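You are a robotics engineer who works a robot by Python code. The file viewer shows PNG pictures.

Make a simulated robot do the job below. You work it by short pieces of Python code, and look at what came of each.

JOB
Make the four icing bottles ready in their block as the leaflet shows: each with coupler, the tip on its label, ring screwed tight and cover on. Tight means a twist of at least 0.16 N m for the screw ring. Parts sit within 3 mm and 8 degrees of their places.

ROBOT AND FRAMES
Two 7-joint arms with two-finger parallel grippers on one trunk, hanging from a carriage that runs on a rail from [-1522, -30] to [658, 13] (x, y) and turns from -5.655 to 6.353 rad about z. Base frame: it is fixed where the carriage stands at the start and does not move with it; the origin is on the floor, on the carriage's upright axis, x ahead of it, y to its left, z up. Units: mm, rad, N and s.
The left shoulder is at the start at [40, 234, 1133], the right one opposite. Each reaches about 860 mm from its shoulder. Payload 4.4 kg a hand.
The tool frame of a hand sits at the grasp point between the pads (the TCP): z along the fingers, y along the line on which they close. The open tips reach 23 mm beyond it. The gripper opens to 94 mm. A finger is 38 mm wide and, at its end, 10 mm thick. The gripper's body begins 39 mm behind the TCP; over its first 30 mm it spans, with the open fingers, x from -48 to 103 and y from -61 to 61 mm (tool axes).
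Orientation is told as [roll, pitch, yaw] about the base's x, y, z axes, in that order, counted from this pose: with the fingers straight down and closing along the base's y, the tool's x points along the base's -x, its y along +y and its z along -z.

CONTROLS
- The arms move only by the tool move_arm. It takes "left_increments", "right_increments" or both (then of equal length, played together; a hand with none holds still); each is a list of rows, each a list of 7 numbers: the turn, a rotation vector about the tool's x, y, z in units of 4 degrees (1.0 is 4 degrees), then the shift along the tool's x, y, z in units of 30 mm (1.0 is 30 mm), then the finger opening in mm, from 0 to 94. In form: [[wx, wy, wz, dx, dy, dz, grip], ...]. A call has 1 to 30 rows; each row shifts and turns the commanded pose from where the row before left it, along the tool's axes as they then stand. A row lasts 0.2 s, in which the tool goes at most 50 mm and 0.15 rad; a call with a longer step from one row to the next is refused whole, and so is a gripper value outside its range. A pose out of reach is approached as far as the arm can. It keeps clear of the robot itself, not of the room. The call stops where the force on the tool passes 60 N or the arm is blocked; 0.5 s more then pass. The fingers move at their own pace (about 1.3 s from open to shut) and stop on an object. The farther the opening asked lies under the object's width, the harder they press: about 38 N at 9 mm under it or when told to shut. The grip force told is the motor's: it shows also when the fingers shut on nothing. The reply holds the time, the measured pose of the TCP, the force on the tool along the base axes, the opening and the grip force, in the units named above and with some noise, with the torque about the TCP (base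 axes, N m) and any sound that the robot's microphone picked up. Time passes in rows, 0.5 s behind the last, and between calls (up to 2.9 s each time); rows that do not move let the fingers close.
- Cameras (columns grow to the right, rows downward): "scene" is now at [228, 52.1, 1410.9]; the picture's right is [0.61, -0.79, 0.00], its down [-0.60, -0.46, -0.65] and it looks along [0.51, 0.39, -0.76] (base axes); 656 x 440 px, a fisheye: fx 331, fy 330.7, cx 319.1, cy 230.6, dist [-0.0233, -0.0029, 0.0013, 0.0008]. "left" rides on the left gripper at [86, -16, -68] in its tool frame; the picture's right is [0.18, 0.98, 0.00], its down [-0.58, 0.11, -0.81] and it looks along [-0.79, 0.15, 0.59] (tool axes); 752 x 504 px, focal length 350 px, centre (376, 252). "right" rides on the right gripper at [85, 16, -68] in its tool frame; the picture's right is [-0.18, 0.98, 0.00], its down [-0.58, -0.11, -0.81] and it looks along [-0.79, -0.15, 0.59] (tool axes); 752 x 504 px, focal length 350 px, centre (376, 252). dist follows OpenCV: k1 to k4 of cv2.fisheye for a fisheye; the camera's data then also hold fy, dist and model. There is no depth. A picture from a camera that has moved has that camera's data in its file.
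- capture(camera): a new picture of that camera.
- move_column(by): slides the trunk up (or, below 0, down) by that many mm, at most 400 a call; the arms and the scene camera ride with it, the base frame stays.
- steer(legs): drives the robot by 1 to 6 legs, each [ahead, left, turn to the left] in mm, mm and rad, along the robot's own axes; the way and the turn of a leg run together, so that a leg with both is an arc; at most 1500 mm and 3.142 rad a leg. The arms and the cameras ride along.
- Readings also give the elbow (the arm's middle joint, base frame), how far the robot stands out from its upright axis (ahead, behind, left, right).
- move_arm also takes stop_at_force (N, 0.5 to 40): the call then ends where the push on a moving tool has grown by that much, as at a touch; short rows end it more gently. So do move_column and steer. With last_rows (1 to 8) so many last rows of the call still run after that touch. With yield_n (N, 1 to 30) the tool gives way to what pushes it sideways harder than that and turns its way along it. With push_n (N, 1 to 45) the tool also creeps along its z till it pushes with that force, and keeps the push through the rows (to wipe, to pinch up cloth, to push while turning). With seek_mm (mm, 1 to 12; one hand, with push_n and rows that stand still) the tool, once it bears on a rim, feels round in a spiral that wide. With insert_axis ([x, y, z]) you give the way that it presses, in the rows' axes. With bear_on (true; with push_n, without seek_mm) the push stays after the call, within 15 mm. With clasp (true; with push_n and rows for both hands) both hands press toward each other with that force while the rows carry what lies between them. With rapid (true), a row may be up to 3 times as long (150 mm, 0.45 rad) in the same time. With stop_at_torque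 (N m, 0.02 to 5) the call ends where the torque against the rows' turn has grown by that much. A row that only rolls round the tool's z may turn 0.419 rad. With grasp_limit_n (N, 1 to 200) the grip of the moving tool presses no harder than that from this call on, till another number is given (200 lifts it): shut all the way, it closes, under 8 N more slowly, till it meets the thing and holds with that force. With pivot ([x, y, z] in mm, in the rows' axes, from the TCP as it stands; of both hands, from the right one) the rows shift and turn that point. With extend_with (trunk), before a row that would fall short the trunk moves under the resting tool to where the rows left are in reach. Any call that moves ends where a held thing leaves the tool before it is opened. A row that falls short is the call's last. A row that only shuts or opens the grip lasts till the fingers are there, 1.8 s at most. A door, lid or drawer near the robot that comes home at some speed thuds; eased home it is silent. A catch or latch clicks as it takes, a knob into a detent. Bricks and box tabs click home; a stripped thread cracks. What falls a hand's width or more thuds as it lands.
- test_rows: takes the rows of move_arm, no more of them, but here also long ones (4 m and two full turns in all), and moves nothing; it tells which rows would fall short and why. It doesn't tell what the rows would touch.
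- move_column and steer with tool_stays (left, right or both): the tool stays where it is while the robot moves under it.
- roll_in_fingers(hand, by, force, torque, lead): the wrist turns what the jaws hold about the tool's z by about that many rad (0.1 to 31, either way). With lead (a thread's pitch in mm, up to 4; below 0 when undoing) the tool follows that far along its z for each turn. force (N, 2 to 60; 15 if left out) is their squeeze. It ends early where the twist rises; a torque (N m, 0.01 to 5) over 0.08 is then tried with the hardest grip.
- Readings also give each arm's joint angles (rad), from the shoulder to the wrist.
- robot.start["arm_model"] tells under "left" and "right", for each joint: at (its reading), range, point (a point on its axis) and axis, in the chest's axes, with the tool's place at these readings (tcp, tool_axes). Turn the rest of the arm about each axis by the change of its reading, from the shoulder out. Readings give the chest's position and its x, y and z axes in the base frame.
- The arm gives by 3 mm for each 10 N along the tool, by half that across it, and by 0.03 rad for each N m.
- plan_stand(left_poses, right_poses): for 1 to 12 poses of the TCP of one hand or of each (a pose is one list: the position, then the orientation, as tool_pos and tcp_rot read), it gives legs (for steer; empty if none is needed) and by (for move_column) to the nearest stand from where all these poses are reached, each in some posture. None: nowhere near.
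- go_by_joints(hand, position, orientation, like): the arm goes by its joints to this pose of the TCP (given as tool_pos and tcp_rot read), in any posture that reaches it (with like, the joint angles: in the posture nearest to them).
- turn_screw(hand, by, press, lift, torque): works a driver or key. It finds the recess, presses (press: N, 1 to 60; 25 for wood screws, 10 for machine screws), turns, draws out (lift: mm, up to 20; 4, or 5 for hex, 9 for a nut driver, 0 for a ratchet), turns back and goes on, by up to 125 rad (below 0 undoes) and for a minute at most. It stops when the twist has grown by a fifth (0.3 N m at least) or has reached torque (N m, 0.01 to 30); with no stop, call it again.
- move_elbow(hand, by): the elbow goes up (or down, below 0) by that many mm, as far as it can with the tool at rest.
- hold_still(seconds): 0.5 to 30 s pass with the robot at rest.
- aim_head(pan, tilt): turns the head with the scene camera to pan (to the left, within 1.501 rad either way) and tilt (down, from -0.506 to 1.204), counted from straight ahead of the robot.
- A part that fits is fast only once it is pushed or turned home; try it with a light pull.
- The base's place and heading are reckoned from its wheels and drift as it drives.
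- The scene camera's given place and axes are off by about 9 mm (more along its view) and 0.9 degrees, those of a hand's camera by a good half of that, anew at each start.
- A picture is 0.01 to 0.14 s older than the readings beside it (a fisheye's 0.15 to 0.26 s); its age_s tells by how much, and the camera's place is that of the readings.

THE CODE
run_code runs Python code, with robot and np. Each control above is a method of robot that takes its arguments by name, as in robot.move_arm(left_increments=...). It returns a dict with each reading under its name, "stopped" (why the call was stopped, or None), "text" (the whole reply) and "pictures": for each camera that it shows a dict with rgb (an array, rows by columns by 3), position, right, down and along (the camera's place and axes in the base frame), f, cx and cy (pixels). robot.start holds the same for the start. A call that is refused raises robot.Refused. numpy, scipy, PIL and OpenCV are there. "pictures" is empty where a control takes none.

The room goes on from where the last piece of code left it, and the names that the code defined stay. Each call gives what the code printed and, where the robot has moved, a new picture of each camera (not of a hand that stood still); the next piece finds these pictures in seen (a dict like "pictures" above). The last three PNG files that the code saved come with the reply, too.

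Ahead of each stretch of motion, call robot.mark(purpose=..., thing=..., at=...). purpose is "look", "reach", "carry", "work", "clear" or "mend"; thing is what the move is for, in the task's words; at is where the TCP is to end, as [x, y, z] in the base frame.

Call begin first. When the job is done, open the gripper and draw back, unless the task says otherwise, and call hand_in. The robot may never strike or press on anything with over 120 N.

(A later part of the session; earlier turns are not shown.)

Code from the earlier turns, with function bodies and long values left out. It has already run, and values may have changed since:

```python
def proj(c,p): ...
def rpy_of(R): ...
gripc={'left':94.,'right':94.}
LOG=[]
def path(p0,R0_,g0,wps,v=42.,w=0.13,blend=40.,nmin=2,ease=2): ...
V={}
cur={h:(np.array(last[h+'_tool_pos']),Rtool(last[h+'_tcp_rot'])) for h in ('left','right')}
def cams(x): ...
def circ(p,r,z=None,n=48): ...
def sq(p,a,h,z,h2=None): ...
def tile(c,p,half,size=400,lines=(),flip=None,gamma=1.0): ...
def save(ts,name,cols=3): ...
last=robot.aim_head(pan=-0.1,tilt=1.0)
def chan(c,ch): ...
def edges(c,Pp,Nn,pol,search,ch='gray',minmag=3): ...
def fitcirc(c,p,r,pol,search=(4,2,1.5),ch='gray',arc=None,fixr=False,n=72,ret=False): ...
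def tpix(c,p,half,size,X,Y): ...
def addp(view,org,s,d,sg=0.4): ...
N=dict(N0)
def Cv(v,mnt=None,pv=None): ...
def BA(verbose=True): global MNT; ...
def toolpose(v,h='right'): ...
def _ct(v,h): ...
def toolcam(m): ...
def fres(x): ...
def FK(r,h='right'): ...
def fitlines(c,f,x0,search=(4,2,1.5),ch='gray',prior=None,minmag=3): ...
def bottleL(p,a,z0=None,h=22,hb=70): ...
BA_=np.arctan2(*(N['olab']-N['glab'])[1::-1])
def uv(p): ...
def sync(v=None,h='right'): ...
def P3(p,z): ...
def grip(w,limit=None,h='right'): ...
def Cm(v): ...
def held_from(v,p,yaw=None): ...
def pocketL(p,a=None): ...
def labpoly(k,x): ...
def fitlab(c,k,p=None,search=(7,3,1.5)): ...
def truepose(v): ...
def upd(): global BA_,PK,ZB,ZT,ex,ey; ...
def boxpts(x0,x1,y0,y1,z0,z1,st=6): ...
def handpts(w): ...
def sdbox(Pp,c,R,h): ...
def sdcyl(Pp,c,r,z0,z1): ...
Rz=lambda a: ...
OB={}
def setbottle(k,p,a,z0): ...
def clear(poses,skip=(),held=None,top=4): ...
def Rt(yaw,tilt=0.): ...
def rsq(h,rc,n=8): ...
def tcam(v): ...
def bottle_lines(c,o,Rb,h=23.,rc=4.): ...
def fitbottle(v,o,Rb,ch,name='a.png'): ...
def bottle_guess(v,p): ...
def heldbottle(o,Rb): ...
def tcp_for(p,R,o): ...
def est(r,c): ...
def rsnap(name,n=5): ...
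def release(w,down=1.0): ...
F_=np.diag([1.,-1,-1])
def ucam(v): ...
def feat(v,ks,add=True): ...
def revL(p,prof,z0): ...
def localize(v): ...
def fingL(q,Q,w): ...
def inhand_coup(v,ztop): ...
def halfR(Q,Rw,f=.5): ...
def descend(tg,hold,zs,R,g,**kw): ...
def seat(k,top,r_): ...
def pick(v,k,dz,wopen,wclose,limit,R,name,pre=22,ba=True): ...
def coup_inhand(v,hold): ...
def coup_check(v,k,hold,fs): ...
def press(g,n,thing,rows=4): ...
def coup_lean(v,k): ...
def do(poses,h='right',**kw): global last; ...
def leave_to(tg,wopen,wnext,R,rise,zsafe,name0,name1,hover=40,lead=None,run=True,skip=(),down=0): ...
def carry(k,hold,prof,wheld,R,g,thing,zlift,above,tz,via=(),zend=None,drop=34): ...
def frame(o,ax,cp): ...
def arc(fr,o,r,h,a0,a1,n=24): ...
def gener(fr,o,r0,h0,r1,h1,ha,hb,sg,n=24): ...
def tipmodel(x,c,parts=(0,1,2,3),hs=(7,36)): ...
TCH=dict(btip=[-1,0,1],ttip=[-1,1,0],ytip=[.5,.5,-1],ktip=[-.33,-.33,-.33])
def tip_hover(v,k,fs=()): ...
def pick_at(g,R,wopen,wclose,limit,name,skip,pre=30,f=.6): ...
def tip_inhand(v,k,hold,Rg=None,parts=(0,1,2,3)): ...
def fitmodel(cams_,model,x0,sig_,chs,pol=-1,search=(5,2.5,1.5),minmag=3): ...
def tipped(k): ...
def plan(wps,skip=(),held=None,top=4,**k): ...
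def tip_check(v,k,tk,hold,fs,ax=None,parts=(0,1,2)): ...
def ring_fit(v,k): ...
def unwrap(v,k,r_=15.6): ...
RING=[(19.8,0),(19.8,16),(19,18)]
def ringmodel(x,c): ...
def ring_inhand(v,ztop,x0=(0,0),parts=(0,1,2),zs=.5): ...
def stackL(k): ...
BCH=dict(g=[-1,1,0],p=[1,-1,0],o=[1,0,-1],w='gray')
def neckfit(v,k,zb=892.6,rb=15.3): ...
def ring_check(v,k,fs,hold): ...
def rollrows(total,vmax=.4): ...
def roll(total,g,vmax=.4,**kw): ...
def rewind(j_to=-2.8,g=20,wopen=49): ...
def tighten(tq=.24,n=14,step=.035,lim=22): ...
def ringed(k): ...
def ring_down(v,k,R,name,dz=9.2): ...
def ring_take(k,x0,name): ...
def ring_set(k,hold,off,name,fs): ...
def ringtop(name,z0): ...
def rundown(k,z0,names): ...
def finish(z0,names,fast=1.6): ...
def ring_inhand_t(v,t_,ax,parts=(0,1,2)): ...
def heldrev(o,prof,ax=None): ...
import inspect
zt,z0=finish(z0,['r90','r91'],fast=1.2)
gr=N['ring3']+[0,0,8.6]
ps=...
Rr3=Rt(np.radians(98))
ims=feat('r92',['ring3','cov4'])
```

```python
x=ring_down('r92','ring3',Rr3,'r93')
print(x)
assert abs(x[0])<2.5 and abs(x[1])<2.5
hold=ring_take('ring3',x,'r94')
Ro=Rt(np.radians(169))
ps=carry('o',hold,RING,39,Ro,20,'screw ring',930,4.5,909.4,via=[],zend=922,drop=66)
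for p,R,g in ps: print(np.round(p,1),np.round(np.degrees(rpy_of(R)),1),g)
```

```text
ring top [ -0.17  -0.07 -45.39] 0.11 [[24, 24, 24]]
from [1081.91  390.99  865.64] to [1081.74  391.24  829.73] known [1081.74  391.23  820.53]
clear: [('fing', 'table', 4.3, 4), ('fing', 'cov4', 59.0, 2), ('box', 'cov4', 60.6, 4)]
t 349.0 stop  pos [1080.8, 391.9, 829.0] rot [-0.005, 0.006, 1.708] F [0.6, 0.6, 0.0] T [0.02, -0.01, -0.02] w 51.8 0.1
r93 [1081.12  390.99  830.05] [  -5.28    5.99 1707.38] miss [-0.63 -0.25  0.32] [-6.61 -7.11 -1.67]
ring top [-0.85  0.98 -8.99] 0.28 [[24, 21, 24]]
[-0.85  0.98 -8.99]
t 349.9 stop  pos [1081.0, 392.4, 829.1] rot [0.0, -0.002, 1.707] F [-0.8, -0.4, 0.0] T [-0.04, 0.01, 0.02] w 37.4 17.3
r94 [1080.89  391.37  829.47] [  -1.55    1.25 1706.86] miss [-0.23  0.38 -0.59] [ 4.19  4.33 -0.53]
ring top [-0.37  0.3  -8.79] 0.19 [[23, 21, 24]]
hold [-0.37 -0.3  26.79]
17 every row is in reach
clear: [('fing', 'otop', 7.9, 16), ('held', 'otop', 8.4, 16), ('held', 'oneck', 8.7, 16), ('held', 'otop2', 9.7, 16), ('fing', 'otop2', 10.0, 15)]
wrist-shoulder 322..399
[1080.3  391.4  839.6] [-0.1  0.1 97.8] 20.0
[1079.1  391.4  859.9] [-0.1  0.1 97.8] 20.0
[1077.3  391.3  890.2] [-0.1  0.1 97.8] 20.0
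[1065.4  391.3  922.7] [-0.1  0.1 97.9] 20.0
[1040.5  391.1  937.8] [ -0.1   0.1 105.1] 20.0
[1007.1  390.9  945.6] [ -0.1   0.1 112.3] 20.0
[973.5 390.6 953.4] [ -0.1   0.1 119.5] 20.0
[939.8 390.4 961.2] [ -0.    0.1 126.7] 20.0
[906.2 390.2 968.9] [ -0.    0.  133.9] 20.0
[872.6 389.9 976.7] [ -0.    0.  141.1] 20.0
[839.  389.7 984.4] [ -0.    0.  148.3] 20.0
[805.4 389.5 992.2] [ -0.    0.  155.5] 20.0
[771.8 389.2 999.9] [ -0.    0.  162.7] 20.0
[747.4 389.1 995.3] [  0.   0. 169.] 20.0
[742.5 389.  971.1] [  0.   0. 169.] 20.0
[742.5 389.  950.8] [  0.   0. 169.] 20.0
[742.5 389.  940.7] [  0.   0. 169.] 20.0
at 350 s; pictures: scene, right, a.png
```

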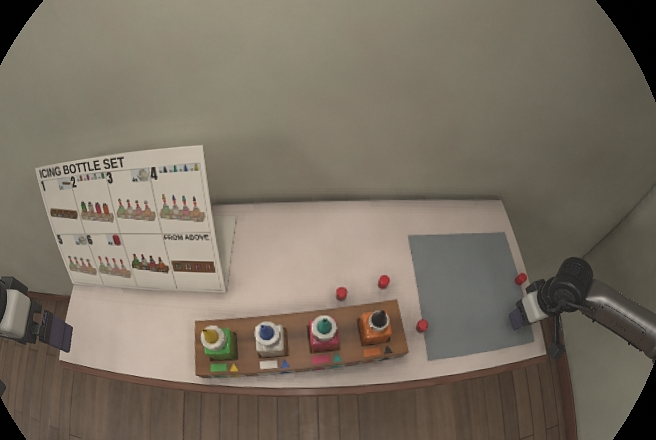

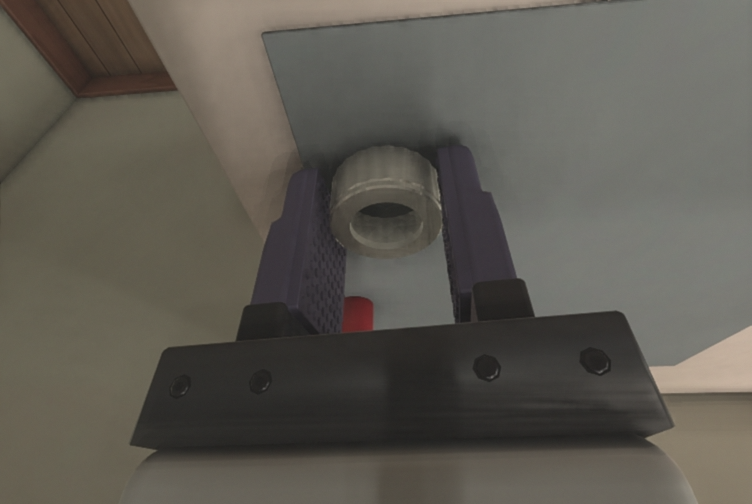

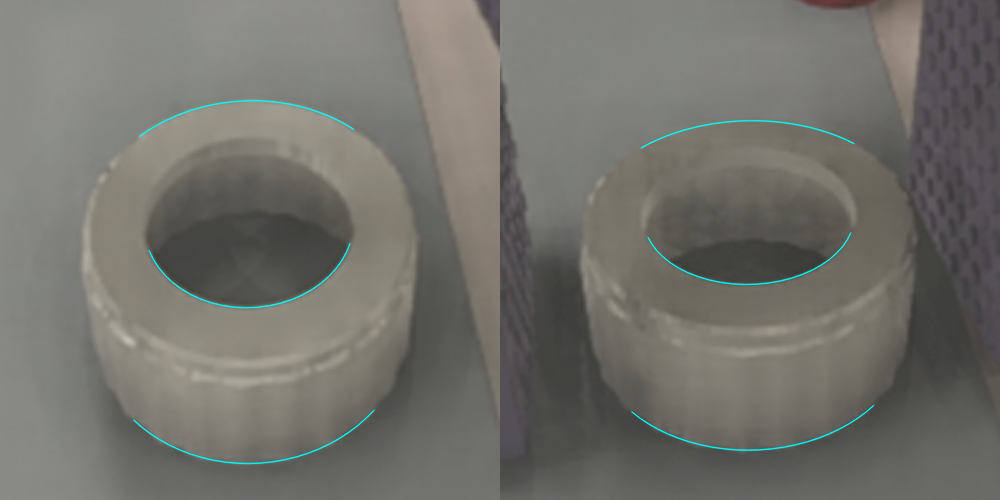

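```python
do(ps)
rsnap('r95')
print(last['right_joint angles'])
hold=ring_check('r95','o',['olab','ktri','cov3'][:2],hold)
```

```text
t 353.7 stop  pos [741.6, 388.7, 938.4] rot [-0.002, -0.002, 2.954] F [0.5, -0.2, 0.5] T [0.01, 0.0, -0.01] w 37.2 16.9
r95 [742.   388.01 938.82] [  -1.95   -0.78 2954.  ] miss [-0.46 -1.01 -1.88] [2.06 0.4  4.39]
[1.433, 0.665, -1.541, 2.278, -1.691, 1.597, -2.845]
r95 olab [-1.06 -0.51 -0.02] (-0.018, 0.09, [20, 20, 20, 20]) ok
r95 ktri [-1.04 -0.46  0.21] (0.001, 0.1, [7, 8, 20]) BAD
r95 o ('neckbase', array([ 0.55, -0.06]), 0.1, 72)
ring top [-0.32  0.35 -8.8 ] 0.11 [[23, 14]]
foot [ 0.29 -0.49  2.19] neck by base [ -0.07  -0.04 -27.63] tilt [-2.28 -0.34]
at 354 s; pictures: scene, right, a.png
```

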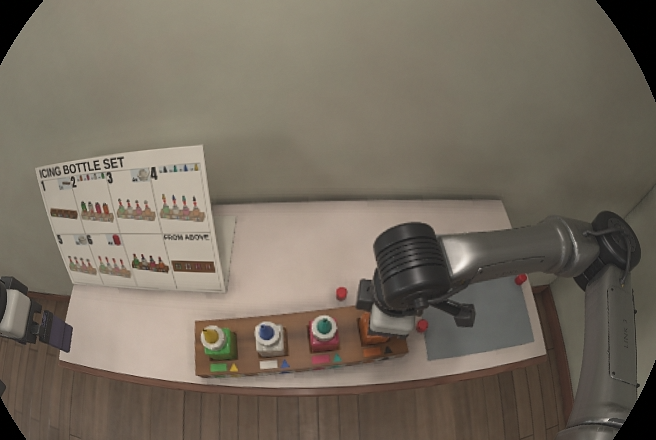

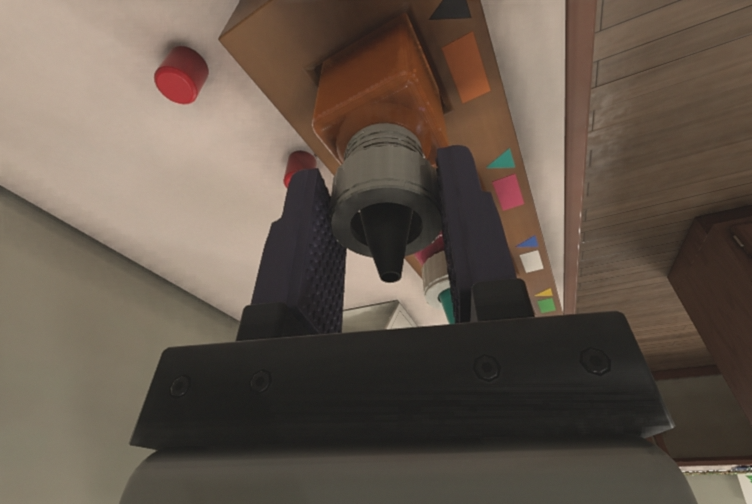

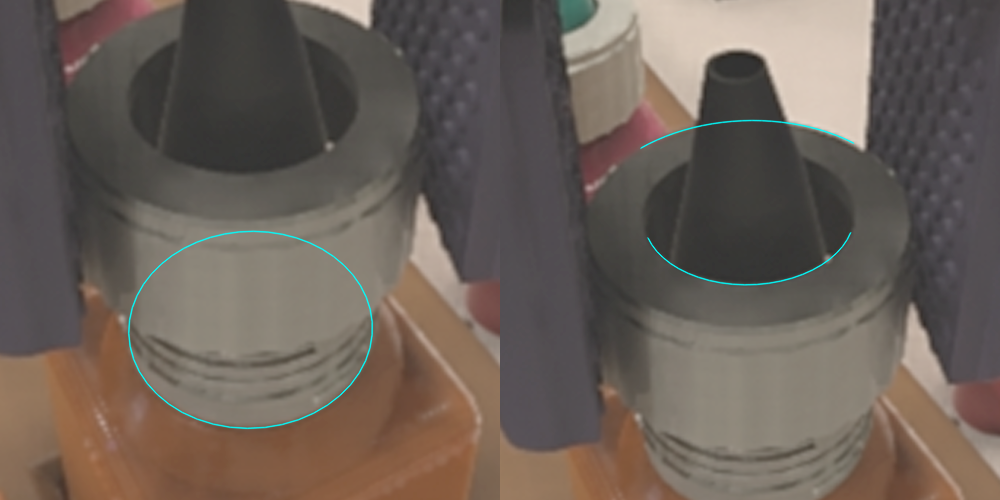

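```python
hold=ring_set('o',hold,(-0.07,-0.04),'r96',['olab'])
print(hold)
```

```text
t 355.5 stop stopped in row 6 (right hand): the force on the tool changed by as much as  pos [742.5, 389.2, 936.6] rot [-0.002, -0.002, 2.954] F [0.2, -0.2, -0.6] T [-0.01, -0.01, 0.02] w 37.2 16.9
NOTE ["stopped in row 6 (right hand): the force on the tool changed by as much as was asked; the commanded pose now lies on the row's line, as far along as the tool got"]
r96 [742.13 388.48 936.58] [  -0.64    0.65 2952.37] miss [-0.37 -0.72 -0.02] [-1.83 -2.35 -1.63]
r96 olab [-1.54 -0.53 -0.02] (-0.013, 0.09, [20, 20, 20, 20]) ok
r96 o ('neckbase', array([0.45, 0.17]), 0.2, 72)
ring top [-0.31  0.32 -8.81] 0.11 [[23, 14]]
foot [ 0.77 -0.09 -0.26] neck by base [ -0.09   0.21 -27.63] tilt [-1.01  1.31]
[-0.31 -0.32 26.81]
at 355 s; pictures: scene, a.png
```

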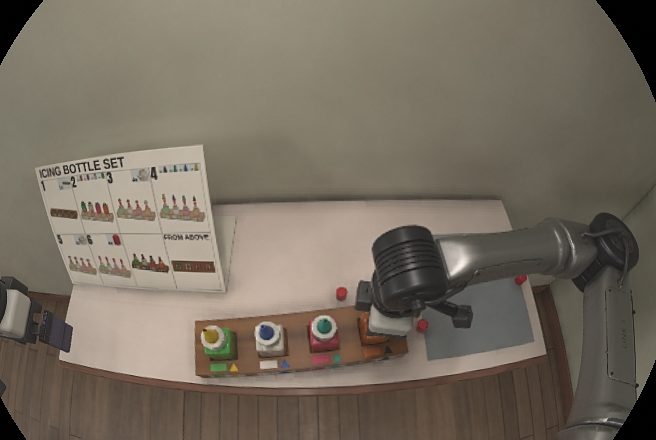

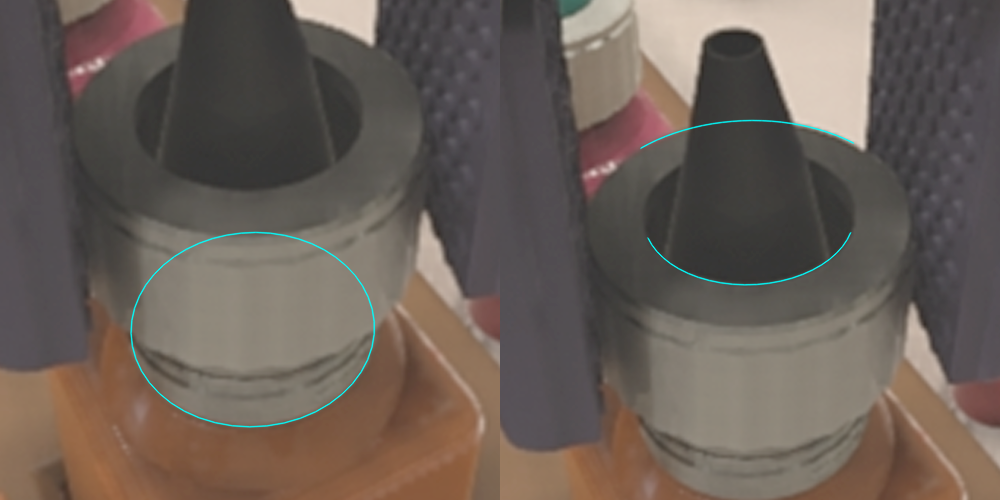

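```python
q,Q=cur['right']
d=np.array([-0.85,0.2,0])
poses=[(q+d*.5+[0,0,.8],Q,20),(q+d+[0,0,.6],Q,20)]+[(q+d+[0,0,-z],Q,20) for z in np.arange(.5,10,1.5)]
do(poses,stop_at_force=3)
rsnap('r97',4)
hold=ring_check('r97','o',['olab'],hold)
```

```text
t 357.5 stop stopped in row 8 (right hand): the force on the tool changed by as much as  pos [742.8, 389.2, 930.4] rot [-0.002, -0.002, 2.954] F [-0.2, 0.5, -0.1] T [0.02, -0.01, -0.02] w 37.2 16.5
NOTE ["stopped in row 8 (right hand): the force on the tool changed by as much as was asked; the commanded pose now lies on the row's line, as far along as the tool got"]
r97 [742.01 388.52 930.99] [   0.19   -1.05 2952.24] miss [-0.79 -0.68  0.59] [-2.33 -0.52 -1.76]
r97 olab [-1.08 -0.43 -0.02] (-0.017, 0.1, [20, 20, 20, 20]) ok
r97 o ('neckbase', array([ 1.42, -0.01]), 0.18, 64)
ring top [-0.34  0.33 -8.82] 0.19 [[23, 10]]
foot [ 0.27 -0.12 -5.68] neck by base [  0.76  -0.29 -27.63] tilt [-0.09 -0.61]
at 358 s; pictures: scene, right, a.png
```

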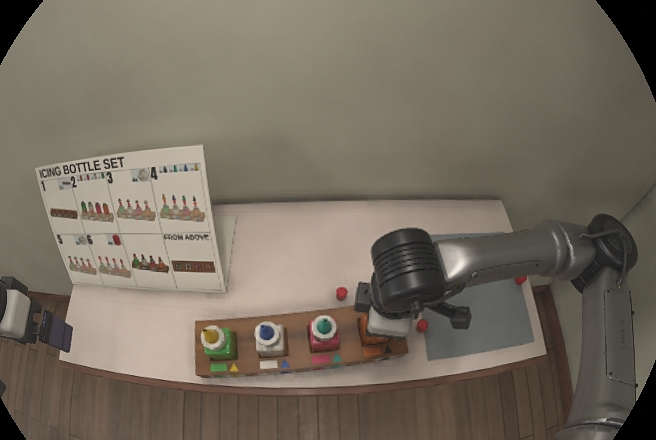

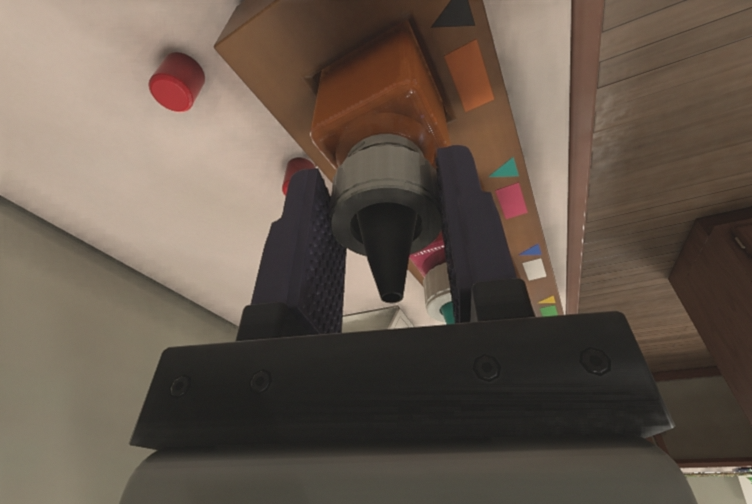

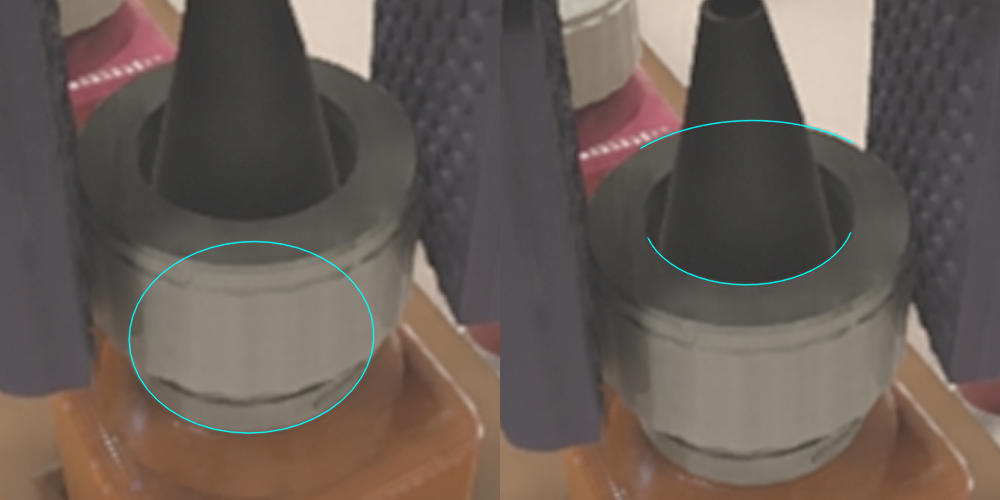

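```python
zt,z0=rundown('o',-8.8,['r98','r99','r100'])
print(zt,z0)
```

```text
t 361.5 stop  pos [742.8, 389.2, 928.6] rot [-0.001, 0.002, -2.744] F [-0.6, -0.5, 2.4] T [0.01, 0.0, 0.05] w 37.2 16.8
rolled 5.62 dz -1.8 j7 2.777
r98 [742.21 388.36 928.66] [   -0.75     2.34 -2744.47] miss [-0.59 -0.84  0.06] [-0.1  -0.41 -0.47]
ring top [-0.48  0.42 -8.98] 0.19 [[24, 23]]
ring top z 919.7
t 367.1 stop  pos [741.9, 389.7, 927.0] rot [0.0, -0.002, 2.893] F [-0.2, -0.5, -0.6] T [-0.03, -0.01, -0.02] w 37.2 13.0
j7 -2.782
t 371.1 stop  pos [742.0, 388.2, 924.2] rot [-0.002, 0.0, -2.743] F [-0.2, -1.6, 3.1] T [0.01, 0.03, 0.04] w 37.2 12.9
rolled 5.57 dz -2.8 j7 2.784
r99 [742.21 387.47 924.61] [   -1.21     2.21 -2741.73] miss [ 0.21 -0.73  0.41] [ 0.13 -2.34  1.27]
ring top [-0.32  0.38 -7.34] 0.19 [[24, 21]]
ring top z 917.3
t 376.5 stop  pos [743.8, 388.7, 922.2] rot [-0.002, -0.002, 2.906] F [-1.1, 0.8, 0.3] T [0.04, 0.0, 0.01] w 37.3 13.9
j7 -2.794
t 380.6 stop  pos [744.1, 389.9, 920.2] rot [0.001, -0.001, -2.737] F [0.0, -0.8, 0.5] T [-0.01, 0.0, -0.01] w 37.3 13.2
rolled 5.57 dz -2.0 j7 2.773
r100 [742.84 389.03 920.63] [    1.58    -1.22 -2736.11] miss [-1.26 -0.87  0.43] [-0.62 -0.03  0.89]
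ring top [-0.94  0.34 -6.37] 0.18 [[24, 24]]
ring top z 914.3
914.2610894099374 -6.370666482344467
at 381 s; pictures: scene, right, a.png
```

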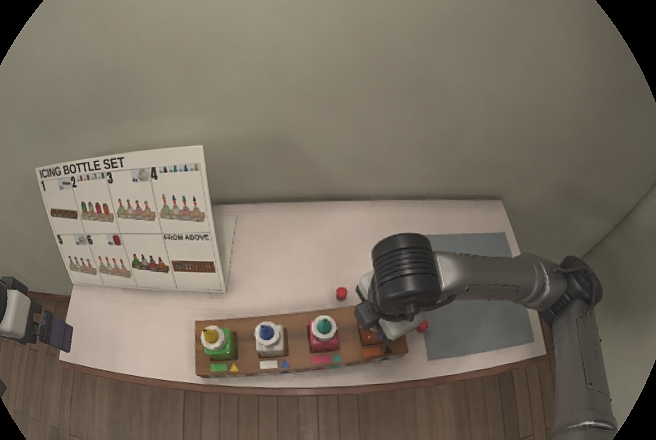

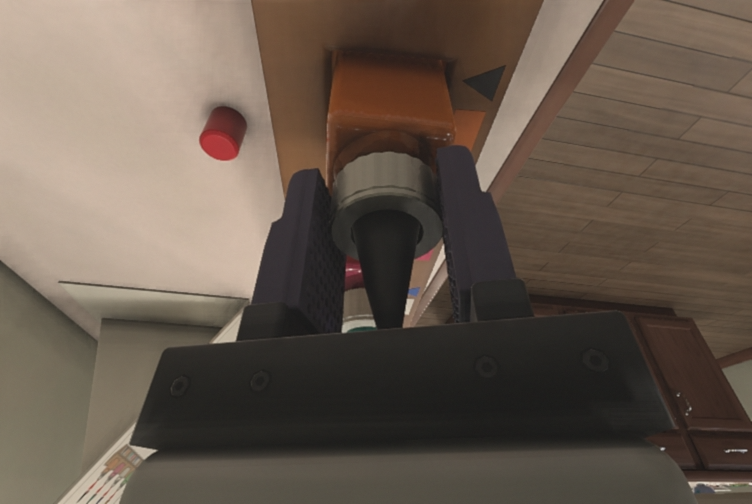

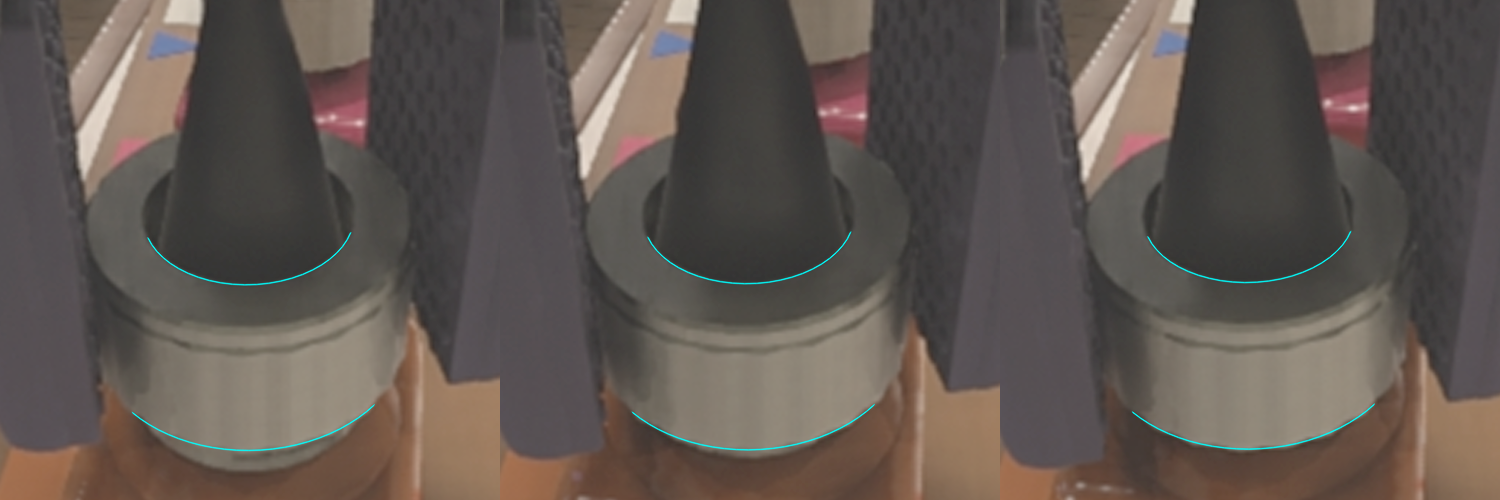

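```python
zt,z0=finish(z0,['r101','r102'],fast=1.5)
print(zt,z0,last['right_joint angles'],last['right_elbow'])
```

```text
t 386.0 stop  pos [743.7, 389.5, 920.1] rot [-0.002, 0.004, 2.893] F [0.3, 1.3, 0.4] T [0.06, 0.01, 0.03] w 36.8 13.5
j7 -2.777
t 392.3 stop stopped in row 28 (right hand): the torque grew by the amount asked; the co pos [741.8, 390.0, 917.0] rot [0.002, 0.002, -0.237] F [-0.7, -0.2, 0.0] T [0.01, 0.01, -0.04] w 36.5 15.4
NOTE ['stopped in row 28 (right hand): the torque grew by the amount asked; the commanded pose is now the measured one']
rolled 3.10
r101 [742.11 388.8  918.27] [   2.29    3.92 -233.16] miss [ 0.31 -1.2   1.27] [0.73 1.8  3.84]
ring top [-1.24  0.3  -6.24] 0.14 [[24, 24]]
ring top z 912.0
t 394.7 stop stopped in row 7 (right hand): the torque grew by the amount asked; the com pos [741.8, 390.2, 917.0] rot [0.002, 0.004, -0.328] F [0.9, -0.8, -0.4] T [-0.04, -0.01, -0.01] w 36.7 21.8
NOTE ['stopped in row 7 (right hand): the torque grew by the amount asked; the commanded pose is now the measured one']
rolled 0.091
r102 [742.52 388.99 918.22] [   1.76    4.66 -328.86] miss [ 0.72 -1.21  1.22] [-0.02  0.7  -0.86]
ring top [-1.23  0.3  -6.21] 0.11 [[23, 24]]
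ring top z 912.0
912.0098694889467 -6.2105163227973215 [1.293, 0.658, -1.445, 2.269, -1.772, 1.676, 0.414] [1068.4, 385.7, 1054.5]
at 395 s; pictures: scene, right, a.png
```

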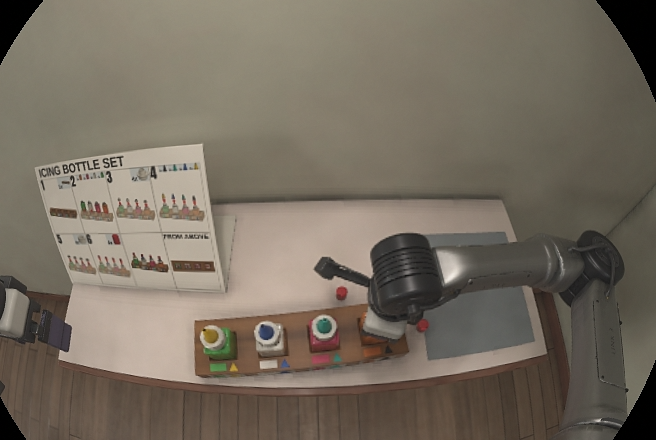

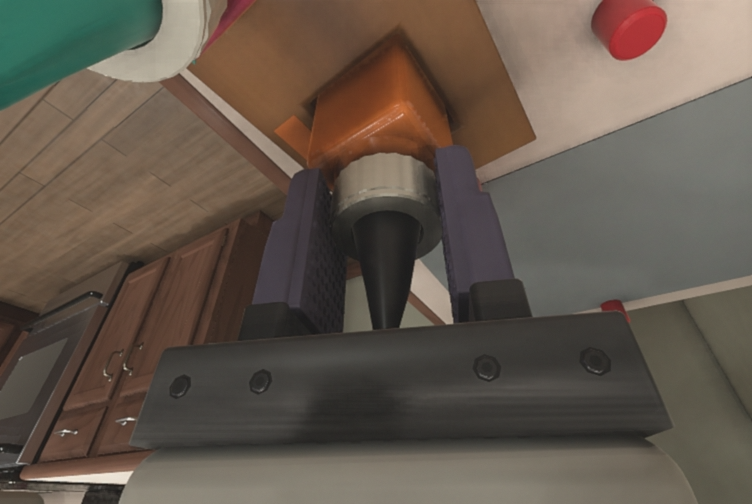

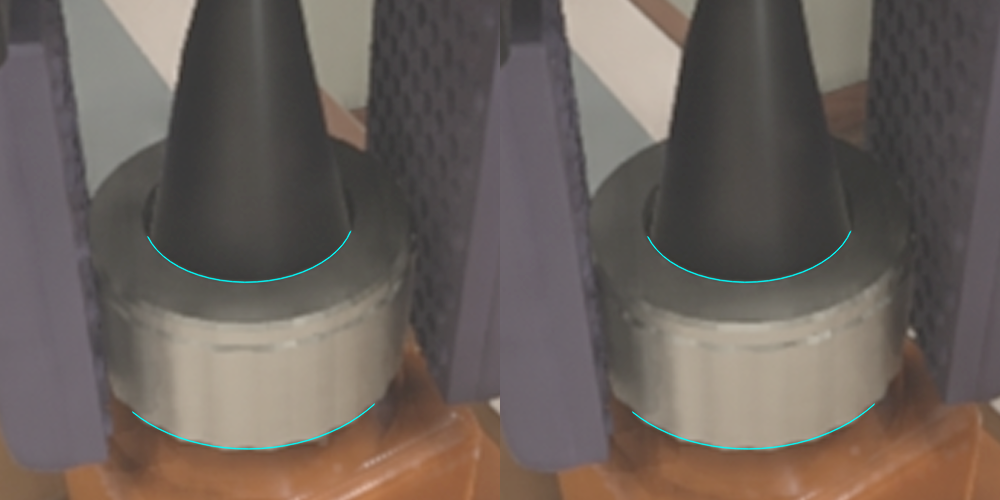

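```python
ringed('o')
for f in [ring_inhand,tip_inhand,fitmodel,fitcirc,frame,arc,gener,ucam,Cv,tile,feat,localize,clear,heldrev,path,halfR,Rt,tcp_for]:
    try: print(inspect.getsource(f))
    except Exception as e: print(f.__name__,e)
print(F_,TCH,BCH)
```

```text
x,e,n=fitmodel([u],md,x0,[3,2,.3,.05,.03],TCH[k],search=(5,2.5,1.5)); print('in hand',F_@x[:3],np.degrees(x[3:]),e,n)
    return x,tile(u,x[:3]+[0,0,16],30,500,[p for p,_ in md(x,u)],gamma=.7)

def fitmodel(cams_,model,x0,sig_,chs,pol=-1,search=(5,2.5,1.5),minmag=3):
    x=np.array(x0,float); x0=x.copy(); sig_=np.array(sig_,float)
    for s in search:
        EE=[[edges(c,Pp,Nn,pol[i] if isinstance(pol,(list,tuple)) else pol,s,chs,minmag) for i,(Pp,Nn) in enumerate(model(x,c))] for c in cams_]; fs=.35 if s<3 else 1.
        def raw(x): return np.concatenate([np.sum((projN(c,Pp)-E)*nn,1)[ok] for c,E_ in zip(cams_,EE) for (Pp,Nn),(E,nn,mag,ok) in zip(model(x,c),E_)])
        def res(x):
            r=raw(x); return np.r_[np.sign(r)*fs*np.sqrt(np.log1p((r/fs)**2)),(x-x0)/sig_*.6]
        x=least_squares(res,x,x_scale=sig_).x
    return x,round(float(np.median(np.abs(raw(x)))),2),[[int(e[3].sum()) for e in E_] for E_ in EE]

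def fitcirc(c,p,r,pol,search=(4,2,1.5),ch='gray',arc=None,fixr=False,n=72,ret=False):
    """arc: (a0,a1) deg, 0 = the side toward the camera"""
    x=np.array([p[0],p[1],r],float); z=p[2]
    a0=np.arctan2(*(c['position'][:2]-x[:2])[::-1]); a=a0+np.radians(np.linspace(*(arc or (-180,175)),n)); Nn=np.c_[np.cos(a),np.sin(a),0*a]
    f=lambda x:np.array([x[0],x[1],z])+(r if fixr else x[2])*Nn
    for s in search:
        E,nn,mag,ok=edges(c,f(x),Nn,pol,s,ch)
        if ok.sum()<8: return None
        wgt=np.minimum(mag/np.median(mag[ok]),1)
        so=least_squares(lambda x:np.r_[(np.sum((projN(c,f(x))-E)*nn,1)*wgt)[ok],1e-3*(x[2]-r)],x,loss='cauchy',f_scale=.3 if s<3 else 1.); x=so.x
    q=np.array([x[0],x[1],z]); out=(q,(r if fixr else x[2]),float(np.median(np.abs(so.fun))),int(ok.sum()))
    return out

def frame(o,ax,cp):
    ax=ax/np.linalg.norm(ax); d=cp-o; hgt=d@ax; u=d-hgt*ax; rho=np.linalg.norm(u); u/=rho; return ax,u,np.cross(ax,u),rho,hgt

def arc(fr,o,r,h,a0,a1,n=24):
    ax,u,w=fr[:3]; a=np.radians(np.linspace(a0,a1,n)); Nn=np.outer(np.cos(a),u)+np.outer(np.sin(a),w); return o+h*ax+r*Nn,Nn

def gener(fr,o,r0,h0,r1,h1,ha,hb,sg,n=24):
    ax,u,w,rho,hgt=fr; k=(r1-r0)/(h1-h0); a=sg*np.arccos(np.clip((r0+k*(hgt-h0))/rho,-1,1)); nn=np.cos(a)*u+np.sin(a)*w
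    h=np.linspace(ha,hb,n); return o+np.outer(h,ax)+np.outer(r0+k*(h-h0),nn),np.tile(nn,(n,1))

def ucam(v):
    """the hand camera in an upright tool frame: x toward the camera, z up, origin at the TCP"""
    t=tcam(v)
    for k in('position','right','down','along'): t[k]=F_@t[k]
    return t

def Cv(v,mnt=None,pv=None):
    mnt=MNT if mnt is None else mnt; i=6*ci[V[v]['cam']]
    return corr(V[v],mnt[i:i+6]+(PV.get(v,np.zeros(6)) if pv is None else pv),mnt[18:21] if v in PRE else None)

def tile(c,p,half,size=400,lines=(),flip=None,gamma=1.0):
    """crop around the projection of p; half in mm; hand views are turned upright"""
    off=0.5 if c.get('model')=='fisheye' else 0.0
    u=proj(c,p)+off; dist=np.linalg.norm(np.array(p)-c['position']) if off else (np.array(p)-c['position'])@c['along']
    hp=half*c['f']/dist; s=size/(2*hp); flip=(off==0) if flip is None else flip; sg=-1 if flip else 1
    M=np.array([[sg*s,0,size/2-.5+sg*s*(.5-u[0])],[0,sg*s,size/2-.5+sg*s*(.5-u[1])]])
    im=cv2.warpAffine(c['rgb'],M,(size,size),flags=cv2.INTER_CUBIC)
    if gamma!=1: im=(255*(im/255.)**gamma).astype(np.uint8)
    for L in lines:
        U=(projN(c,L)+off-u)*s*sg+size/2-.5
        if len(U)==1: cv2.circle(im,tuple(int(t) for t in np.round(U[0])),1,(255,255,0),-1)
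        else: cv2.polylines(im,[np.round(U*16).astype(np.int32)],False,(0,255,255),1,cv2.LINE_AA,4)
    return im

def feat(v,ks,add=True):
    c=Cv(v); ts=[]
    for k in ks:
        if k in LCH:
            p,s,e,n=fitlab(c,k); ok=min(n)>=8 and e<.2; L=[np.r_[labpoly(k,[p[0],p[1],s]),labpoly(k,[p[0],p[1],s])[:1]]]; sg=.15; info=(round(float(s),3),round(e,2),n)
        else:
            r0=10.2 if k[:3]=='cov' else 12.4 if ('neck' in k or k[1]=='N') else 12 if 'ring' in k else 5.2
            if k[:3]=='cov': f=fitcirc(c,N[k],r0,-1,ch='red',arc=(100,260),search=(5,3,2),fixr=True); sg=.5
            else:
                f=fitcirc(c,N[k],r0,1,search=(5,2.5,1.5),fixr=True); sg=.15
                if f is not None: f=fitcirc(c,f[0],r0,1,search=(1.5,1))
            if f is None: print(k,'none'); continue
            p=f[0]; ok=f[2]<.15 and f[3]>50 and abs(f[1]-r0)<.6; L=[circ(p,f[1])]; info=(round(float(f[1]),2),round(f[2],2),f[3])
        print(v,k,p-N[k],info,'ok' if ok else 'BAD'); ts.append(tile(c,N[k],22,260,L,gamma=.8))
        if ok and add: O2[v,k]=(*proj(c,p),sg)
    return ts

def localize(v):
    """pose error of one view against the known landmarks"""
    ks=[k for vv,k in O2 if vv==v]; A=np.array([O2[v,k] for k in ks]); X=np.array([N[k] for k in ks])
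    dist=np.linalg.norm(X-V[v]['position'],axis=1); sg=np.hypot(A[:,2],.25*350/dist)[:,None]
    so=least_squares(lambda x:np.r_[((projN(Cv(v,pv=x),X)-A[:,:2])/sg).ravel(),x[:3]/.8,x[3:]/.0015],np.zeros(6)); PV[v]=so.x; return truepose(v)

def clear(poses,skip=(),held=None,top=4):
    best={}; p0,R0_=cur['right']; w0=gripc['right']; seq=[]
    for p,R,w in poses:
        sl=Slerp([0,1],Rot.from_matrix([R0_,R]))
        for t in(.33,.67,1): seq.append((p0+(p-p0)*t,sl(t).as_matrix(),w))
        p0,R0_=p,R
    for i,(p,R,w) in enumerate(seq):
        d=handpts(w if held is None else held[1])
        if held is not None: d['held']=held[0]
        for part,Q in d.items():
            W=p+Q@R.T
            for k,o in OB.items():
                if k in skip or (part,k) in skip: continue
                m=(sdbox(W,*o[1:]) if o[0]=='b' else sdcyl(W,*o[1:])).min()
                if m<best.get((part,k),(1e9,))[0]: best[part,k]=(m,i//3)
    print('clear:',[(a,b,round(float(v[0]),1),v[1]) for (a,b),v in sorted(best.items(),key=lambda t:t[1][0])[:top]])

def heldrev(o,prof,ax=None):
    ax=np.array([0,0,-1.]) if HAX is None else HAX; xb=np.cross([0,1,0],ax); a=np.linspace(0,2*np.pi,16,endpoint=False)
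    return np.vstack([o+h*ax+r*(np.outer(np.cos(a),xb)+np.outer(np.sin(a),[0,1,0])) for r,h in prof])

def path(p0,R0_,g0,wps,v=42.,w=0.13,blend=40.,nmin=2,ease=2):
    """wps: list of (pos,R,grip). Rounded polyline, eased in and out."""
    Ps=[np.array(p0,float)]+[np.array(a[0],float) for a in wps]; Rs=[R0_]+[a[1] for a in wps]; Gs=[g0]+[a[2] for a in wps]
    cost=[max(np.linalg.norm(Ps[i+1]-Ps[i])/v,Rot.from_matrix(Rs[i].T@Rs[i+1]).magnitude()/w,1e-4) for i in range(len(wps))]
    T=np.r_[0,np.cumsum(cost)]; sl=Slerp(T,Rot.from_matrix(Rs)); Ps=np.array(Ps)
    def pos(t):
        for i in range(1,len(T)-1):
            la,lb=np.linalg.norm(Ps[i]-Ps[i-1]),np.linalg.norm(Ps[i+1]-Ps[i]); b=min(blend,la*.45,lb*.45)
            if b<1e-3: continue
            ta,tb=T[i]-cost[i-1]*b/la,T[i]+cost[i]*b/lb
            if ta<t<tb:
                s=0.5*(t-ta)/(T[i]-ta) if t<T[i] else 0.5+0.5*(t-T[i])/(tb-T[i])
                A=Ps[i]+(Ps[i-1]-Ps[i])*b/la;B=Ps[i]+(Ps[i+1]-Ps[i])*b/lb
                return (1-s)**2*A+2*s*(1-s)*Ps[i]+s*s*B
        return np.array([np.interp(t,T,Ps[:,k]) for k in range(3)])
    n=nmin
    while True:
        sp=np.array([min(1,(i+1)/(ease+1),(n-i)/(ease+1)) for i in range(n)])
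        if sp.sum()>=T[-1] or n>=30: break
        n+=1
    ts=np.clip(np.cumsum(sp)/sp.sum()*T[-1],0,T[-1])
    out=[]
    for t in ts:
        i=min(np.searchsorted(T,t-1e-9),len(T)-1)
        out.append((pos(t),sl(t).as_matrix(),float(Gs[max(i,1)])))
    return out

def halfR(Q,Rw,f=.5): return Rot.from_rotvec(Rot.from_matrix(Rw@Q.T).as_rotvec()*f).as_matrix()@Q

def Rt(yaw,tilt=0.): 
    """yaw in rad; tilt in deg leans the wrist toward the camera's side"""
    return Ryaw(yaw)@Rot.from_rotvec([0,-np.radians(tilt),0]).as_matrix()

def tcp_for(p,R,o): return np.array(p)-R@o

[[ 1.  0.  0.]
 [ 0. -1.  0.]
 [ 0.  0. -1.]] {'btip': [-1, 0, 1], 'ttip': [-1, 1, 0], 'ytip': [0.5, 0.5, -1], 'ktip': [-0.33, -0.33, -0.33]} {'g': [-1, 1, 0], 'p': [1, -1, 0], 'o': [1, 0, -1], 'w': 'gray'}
at 395 s; pictures: none, as the robot has not moved
```

```python
def covmodel(x,c,parts=(0,1,2,3),r=None,h=None):
    r=x[5] if r is None else r; h=x[6] if h is None else h
    o=x[:3]; fr=frame(o,np.array([x[3],x[4],1.]),c['position'])
    L=[arc(fr,o,r-.5,-.3,115,245),gener(fr,o,r,-h,r,0,-h+2,-2.5,1),gener(fr,o,r,-h,r,0,-h+2,-2.5,-1),arc(fr,o,r-.1,-h,-65,65)]
    return [L[i] for i in parts]
def visible(k):
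    out=[]
    for v in V:
        if V[v]['cam']!='right': continue
        c=Cv(v); d=(N[k]-c['position'])@c['along']
        if d<30: continue
        u=proj(c,N[k]-[0,0,10]); 
        if 30<u[0]<720 and 30<u[1]<320 and d<200:
            rgb=c['rgb'][int(u[1]),int(u[0])].astype(float)
            if rgb[0]>1.9*rgb[1] and rgb[0]>70: out.append((v,int(d)))
    return out
for k in ['cov1','cov2','cov3','cov4']: print(k,N[k],visible(k))
```

```text
cov1 [690.13 473.2  822.76] [('r3', 127), ('r4', 127), ('r86', 166), ('r100', 198)]
cov2 [775.92 496.27 823.3 ] [('r3', 159), ('r4', 159), ('r71', 71), ('r72', 71), ('r95', 189), ('r96', 188), ('r97', 184), ('r101', 158)]
cov3 [843.07 401.78 822.09] [('r9', 157), ('r10', 146), ('r35', 164), ('r36', 140), ('r38', 195), ('r42', 196), ('r84', 192), ('r85', 189)]
cov4 [1102.78  483.48  824.02] [('r11', 173), ('r39', 174), ('r40', 151)]
at 395 s; pictures: none, as the robot has not moved
```

```python
ts=[]; COVF={}
for k,vs in [('cov1',['r3','r4','r86']),('cov2',['r3','r71','r95','r101']),('cov3',['r9','r10','r35','r36']),('cov4',['r11','r39','r40','r92'])]:
    cs=[Cv(v) for v in vs]
    x,e,n=fitmodel(cs,covmodel,[*N[k],0,0,10.6,21.5],[3,3,2,.1,.1,1,2],'red',search=(5,2.5,1.5))
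    COVF[k]=x; print(k,np.round(x[:3],2),np.round(np.degrees(x[3:5]),1),np.round(x[5:],2),e,n)
    for c in (cs+[cs[-1]])[:4]: ts.append(tile(c,x[:3]-[0,0,10],24,300,[p for p,_ in covmodel(x,c)],gamma=.8))
save(ts,'a.png',4)
```

```text
cov1 [689.24 472.7  823.04] [-0.2 -0.3] [10.65 23.63] 0.24 [[6, 22, 20, 8], [24, 21, 23, 24], [24, 22, 22, 24]]
cov2 [775.57 495.75 823.62] [-0.7 -1. ] [10.51 23.35] 0.34 [[24, 24, 24, 24], [24, 21, 6, 3], [24, 24, 24, 24], [24, 16, 20, 24]]
cov3 [841.17 398.67 825.32] [-8.6 -1.3] [10.52 24.13] 0.31 [[24, 24, 19, 24], [24, 24, 15, 10], [24, 20, 18, 24], [24, 24, 21, 24]]
cov4 [1102.96  483.51  826.33] [0.2 0.2] [10.57 24.35] 0.25 [[0, 24, 24, 4], [24, 24, 24, 24], [24, 24, 24, 24], [24, 24, 24, 24]]
at 395 s; pictures: a.png
```

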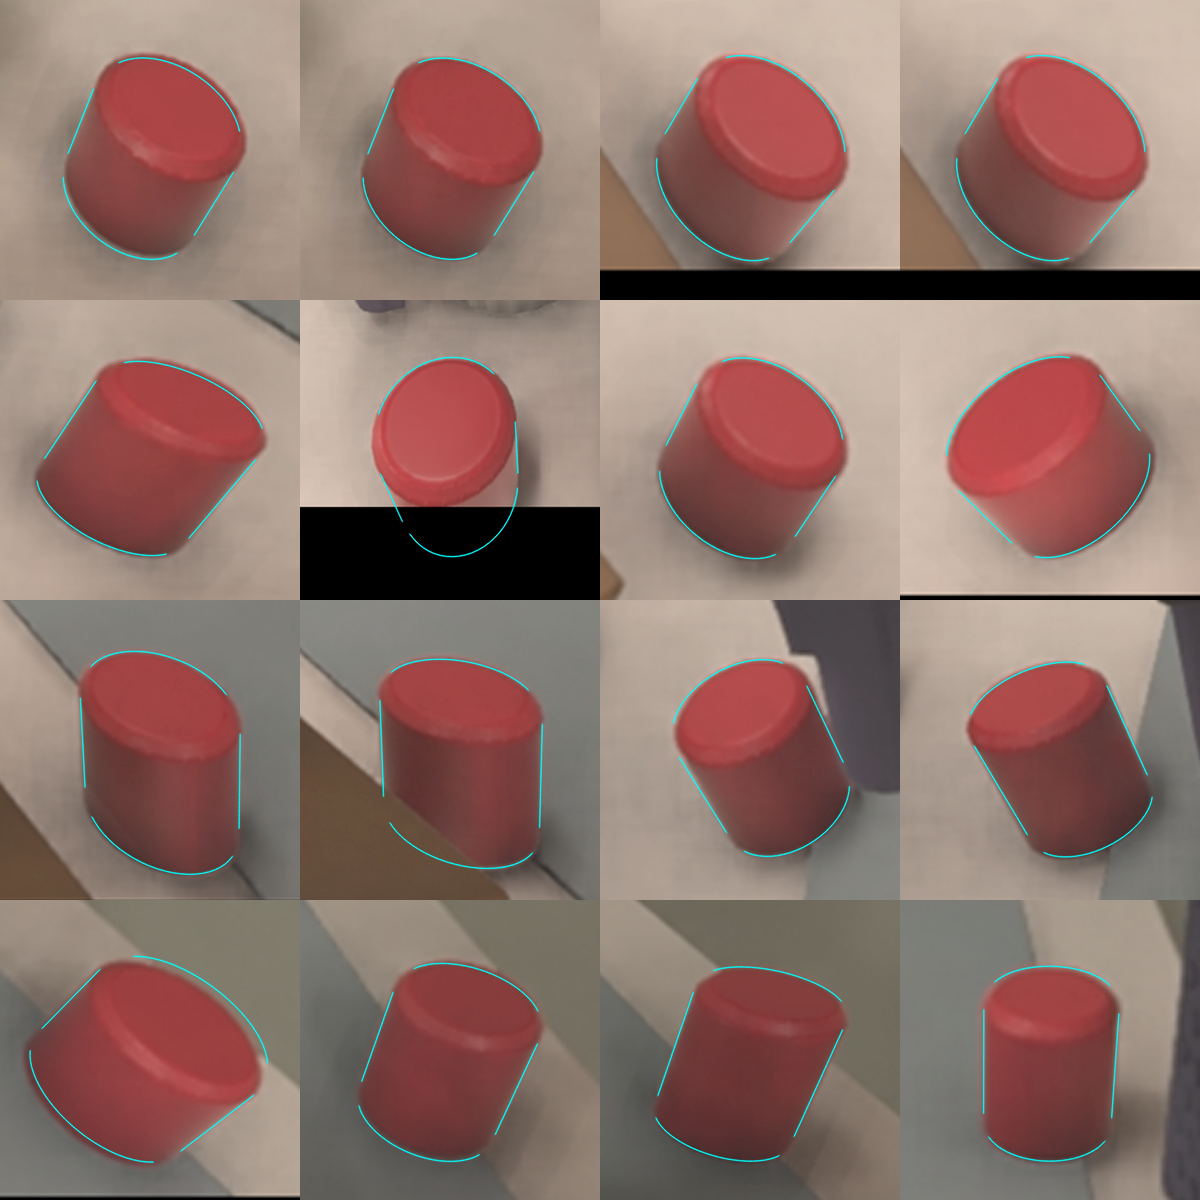

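```python
COV=[(10.55,0),(10.55,22),(9.5,24)]
for k in COVF: N[k]=COVF[k][:3].copy()
N['cov1'][2]=824; N['cov2'][2]=824.3
for k in COVF:
    print(k,OB[k]); OB[k]=('c',N[k].copy(),11.5 if k=='cov3' else 10.6,801,N[k][2])
RC=Rt(-np.pi/2+BA_)
g3=np.array([842.6,398.9,830.0])
ps=leave_to(g3,52,38,RC,50,992,'screw ring','cover',hover=36,lead=[(np.array([815,397,975.]),Rt(np.radians(-62)),38)],run=False,skip=())
for p,R,g in ps: print(np.round(p,1),np.round(np.degrees(rpy_of(R)),1),g)
clear([ps[-1],(g3,RC,38)],top=8)
```

```text
cov1 ('c', array([689.93, 473.39, 822.7 ]), 10.8, 802.0, np.float64(822.7043299001544))
cov2 ('c', array([775.72, 496.54, 823.24]), 10.8, 802.0, np.float64(823.2374656598334))
cov3 ('c', array([842.99, 402.08, 821.99]), 10.8, 802.0, np.float64(821.9859355578556))
cov4 ('c', array([1102.49,  483.79,  824.08]), 10.8, 802.0, np.float64(824.0767554001657))
14 every row is in reach
clear: [('fing', 'oring', 6.0, 0), ('fing', 'oneck', 9.4, 0), ('fing', 'otop3', 10.5, 2), ('fing', 'otop2', 12.6, 2), ('fing', 'obody', 12.9, 0)]
wrist-shoulder 335..352
[742.5 389.  931.5] [  0.1   0.3 -18.8] 52.0
[742.5 389.  958.2] [  0.1   0.3 -18.8] 52.0
[751.5 390.  982.5] [  0.1   0.3 -19.9] 38.0
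[758.9 390.8 985.4] [  0.1   0.2 -27. ] 38.0
[768.5 391.9 985.6] [  0.    0.2 -34.1] 38.0
[780.  393.1 983.2] [  0.    0.1 -41.2] 38.0
[791.6 394.4 980. ] [  0.    0.1 -48.3] 38.0
[801.8 395.5 975.2] [  0.    0.  -55.4] 38.0
[811.2 396.4 968.4] [  0.    0.  -62.4] 38.0
[824.5 397.6 951.1] [  0.    0.  -69.5] 38.0
[833.9 398.3 929.1] [  0.    0.  -76.6] 38.0
[841.2 398.8 905.7] [  0.    0.  -83.3] 38.0
[842.6 398.9 879.3] [  0.    0.  -83.3] 38.0
[842.6 398.9 866. ] [  0.    0.  -83.3] 38.0
clear: [('fing', 'oneck', -12.3, 0), ('fing', 'oring', -9.5, 0), ('fing', 'obody', -8.7, 0), ('fing', 'otop', -6.6, 0), ('fing', 'otop2', -4.5, 0), ('house', 'otop2', -4.2, 0), ('house', 'otop3', -3.7, 0), ('fing', 'otop3', -1.8, 0)]
at 395 s; pictures: scene
```

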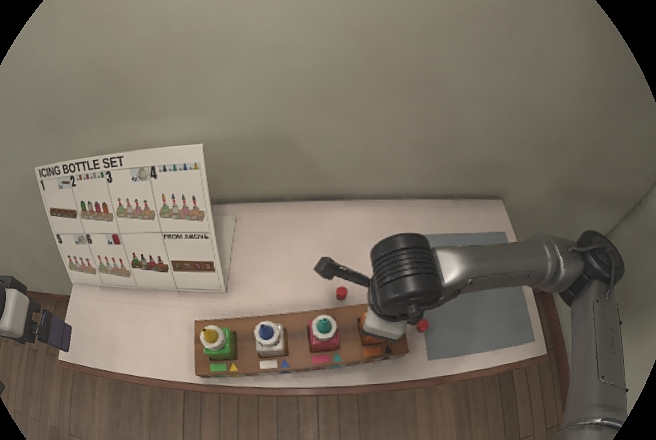

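```python
def clear_at(p,R,w,top=5,skip=(('fing','table'),)):
    c0=cur['right']; g0=gripc['right']; cur['right']=(p+[0,0,50],R); gripc['right']=w
    clear([(p,R,w)],skip=skip,top=top); cur['right']=c0; gripc['right']=g0
clear_at(g3,RC,38)
for k in ['cov1','cov2','cov4']: clear_at(N[k]+[0,0,5],RC,38)
for k in 'gwpo': clear_at(P3(N[k+'C'],955),RC,38)
```

```text
clear: [('fing', 'cov3', 6.2, 0), ('fing', 'block', 12.5, 0), ('house', 'obody', 19.5, 0), ('house', 'oring', 23.1, 0), ('house', 'block', 25.4, 0)]
clear: [('box', 'obody', 4.2, 0), ('box', 'pbody', 4.6, 0), ('fing', 'cov1', 8.5, 0), ('box', 'oring', 14.3, 0), ('box', 'pring', 17.0, 0)]
clear: [('fing', 'cov2', 8.5, 0), ('box', 'obody', 17.0, 0), ('box', 'oring', 26.4, 0), ('house', 'block', 28.8, 0), ('box', 'oneck', 29.8, 0)]
clear: [('fing', 'cov4', 8.5, 0), ('house', 'cov4', 44.0, 0), ('box', 'cov4', 60.3, 0), ('house', 'table', 67.9, 0), ('cam', 'table', 78.9, 0)]
clear: [('fing', 'gtop2', 9.8, 0), ('fing', 'gtop3', 12.6, 0), ('fing', 'gtop', 14.3, 0), ('fing', 'gring', 19.0, 0), ('fing', 'gneck', 26.4, 0)]
clear: [('fing', 'wtop2', 9.8, 0), ('fing', 'wtop3', 12.6, 0), ('fing', 'wtop', 14.3, 0), ('fing', 'wring', 19.0, 0), ('fing', 'wneck', 26.3, 0)]
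clear: [('fing', 'ptop2', 9.8, 0), ('fing', 'ptop3', 12.6, 0), ('fing', 'ptop', 14.3, 0), ('fing', 'pring', 19.0, 0), ('fing', 'pneck', 26.4, 0)]
clear: [('fing', 'otop2', 9.8, 0), ('fing', 'otop3', 12.6, 0), ('fing', 'otop', 14.3, 0), ('fing', 'oring', 19.0, 0), ('fing', 'oneck', 26.4, 0)]
at 395 s; pictures: none, as the robot has not moved
```

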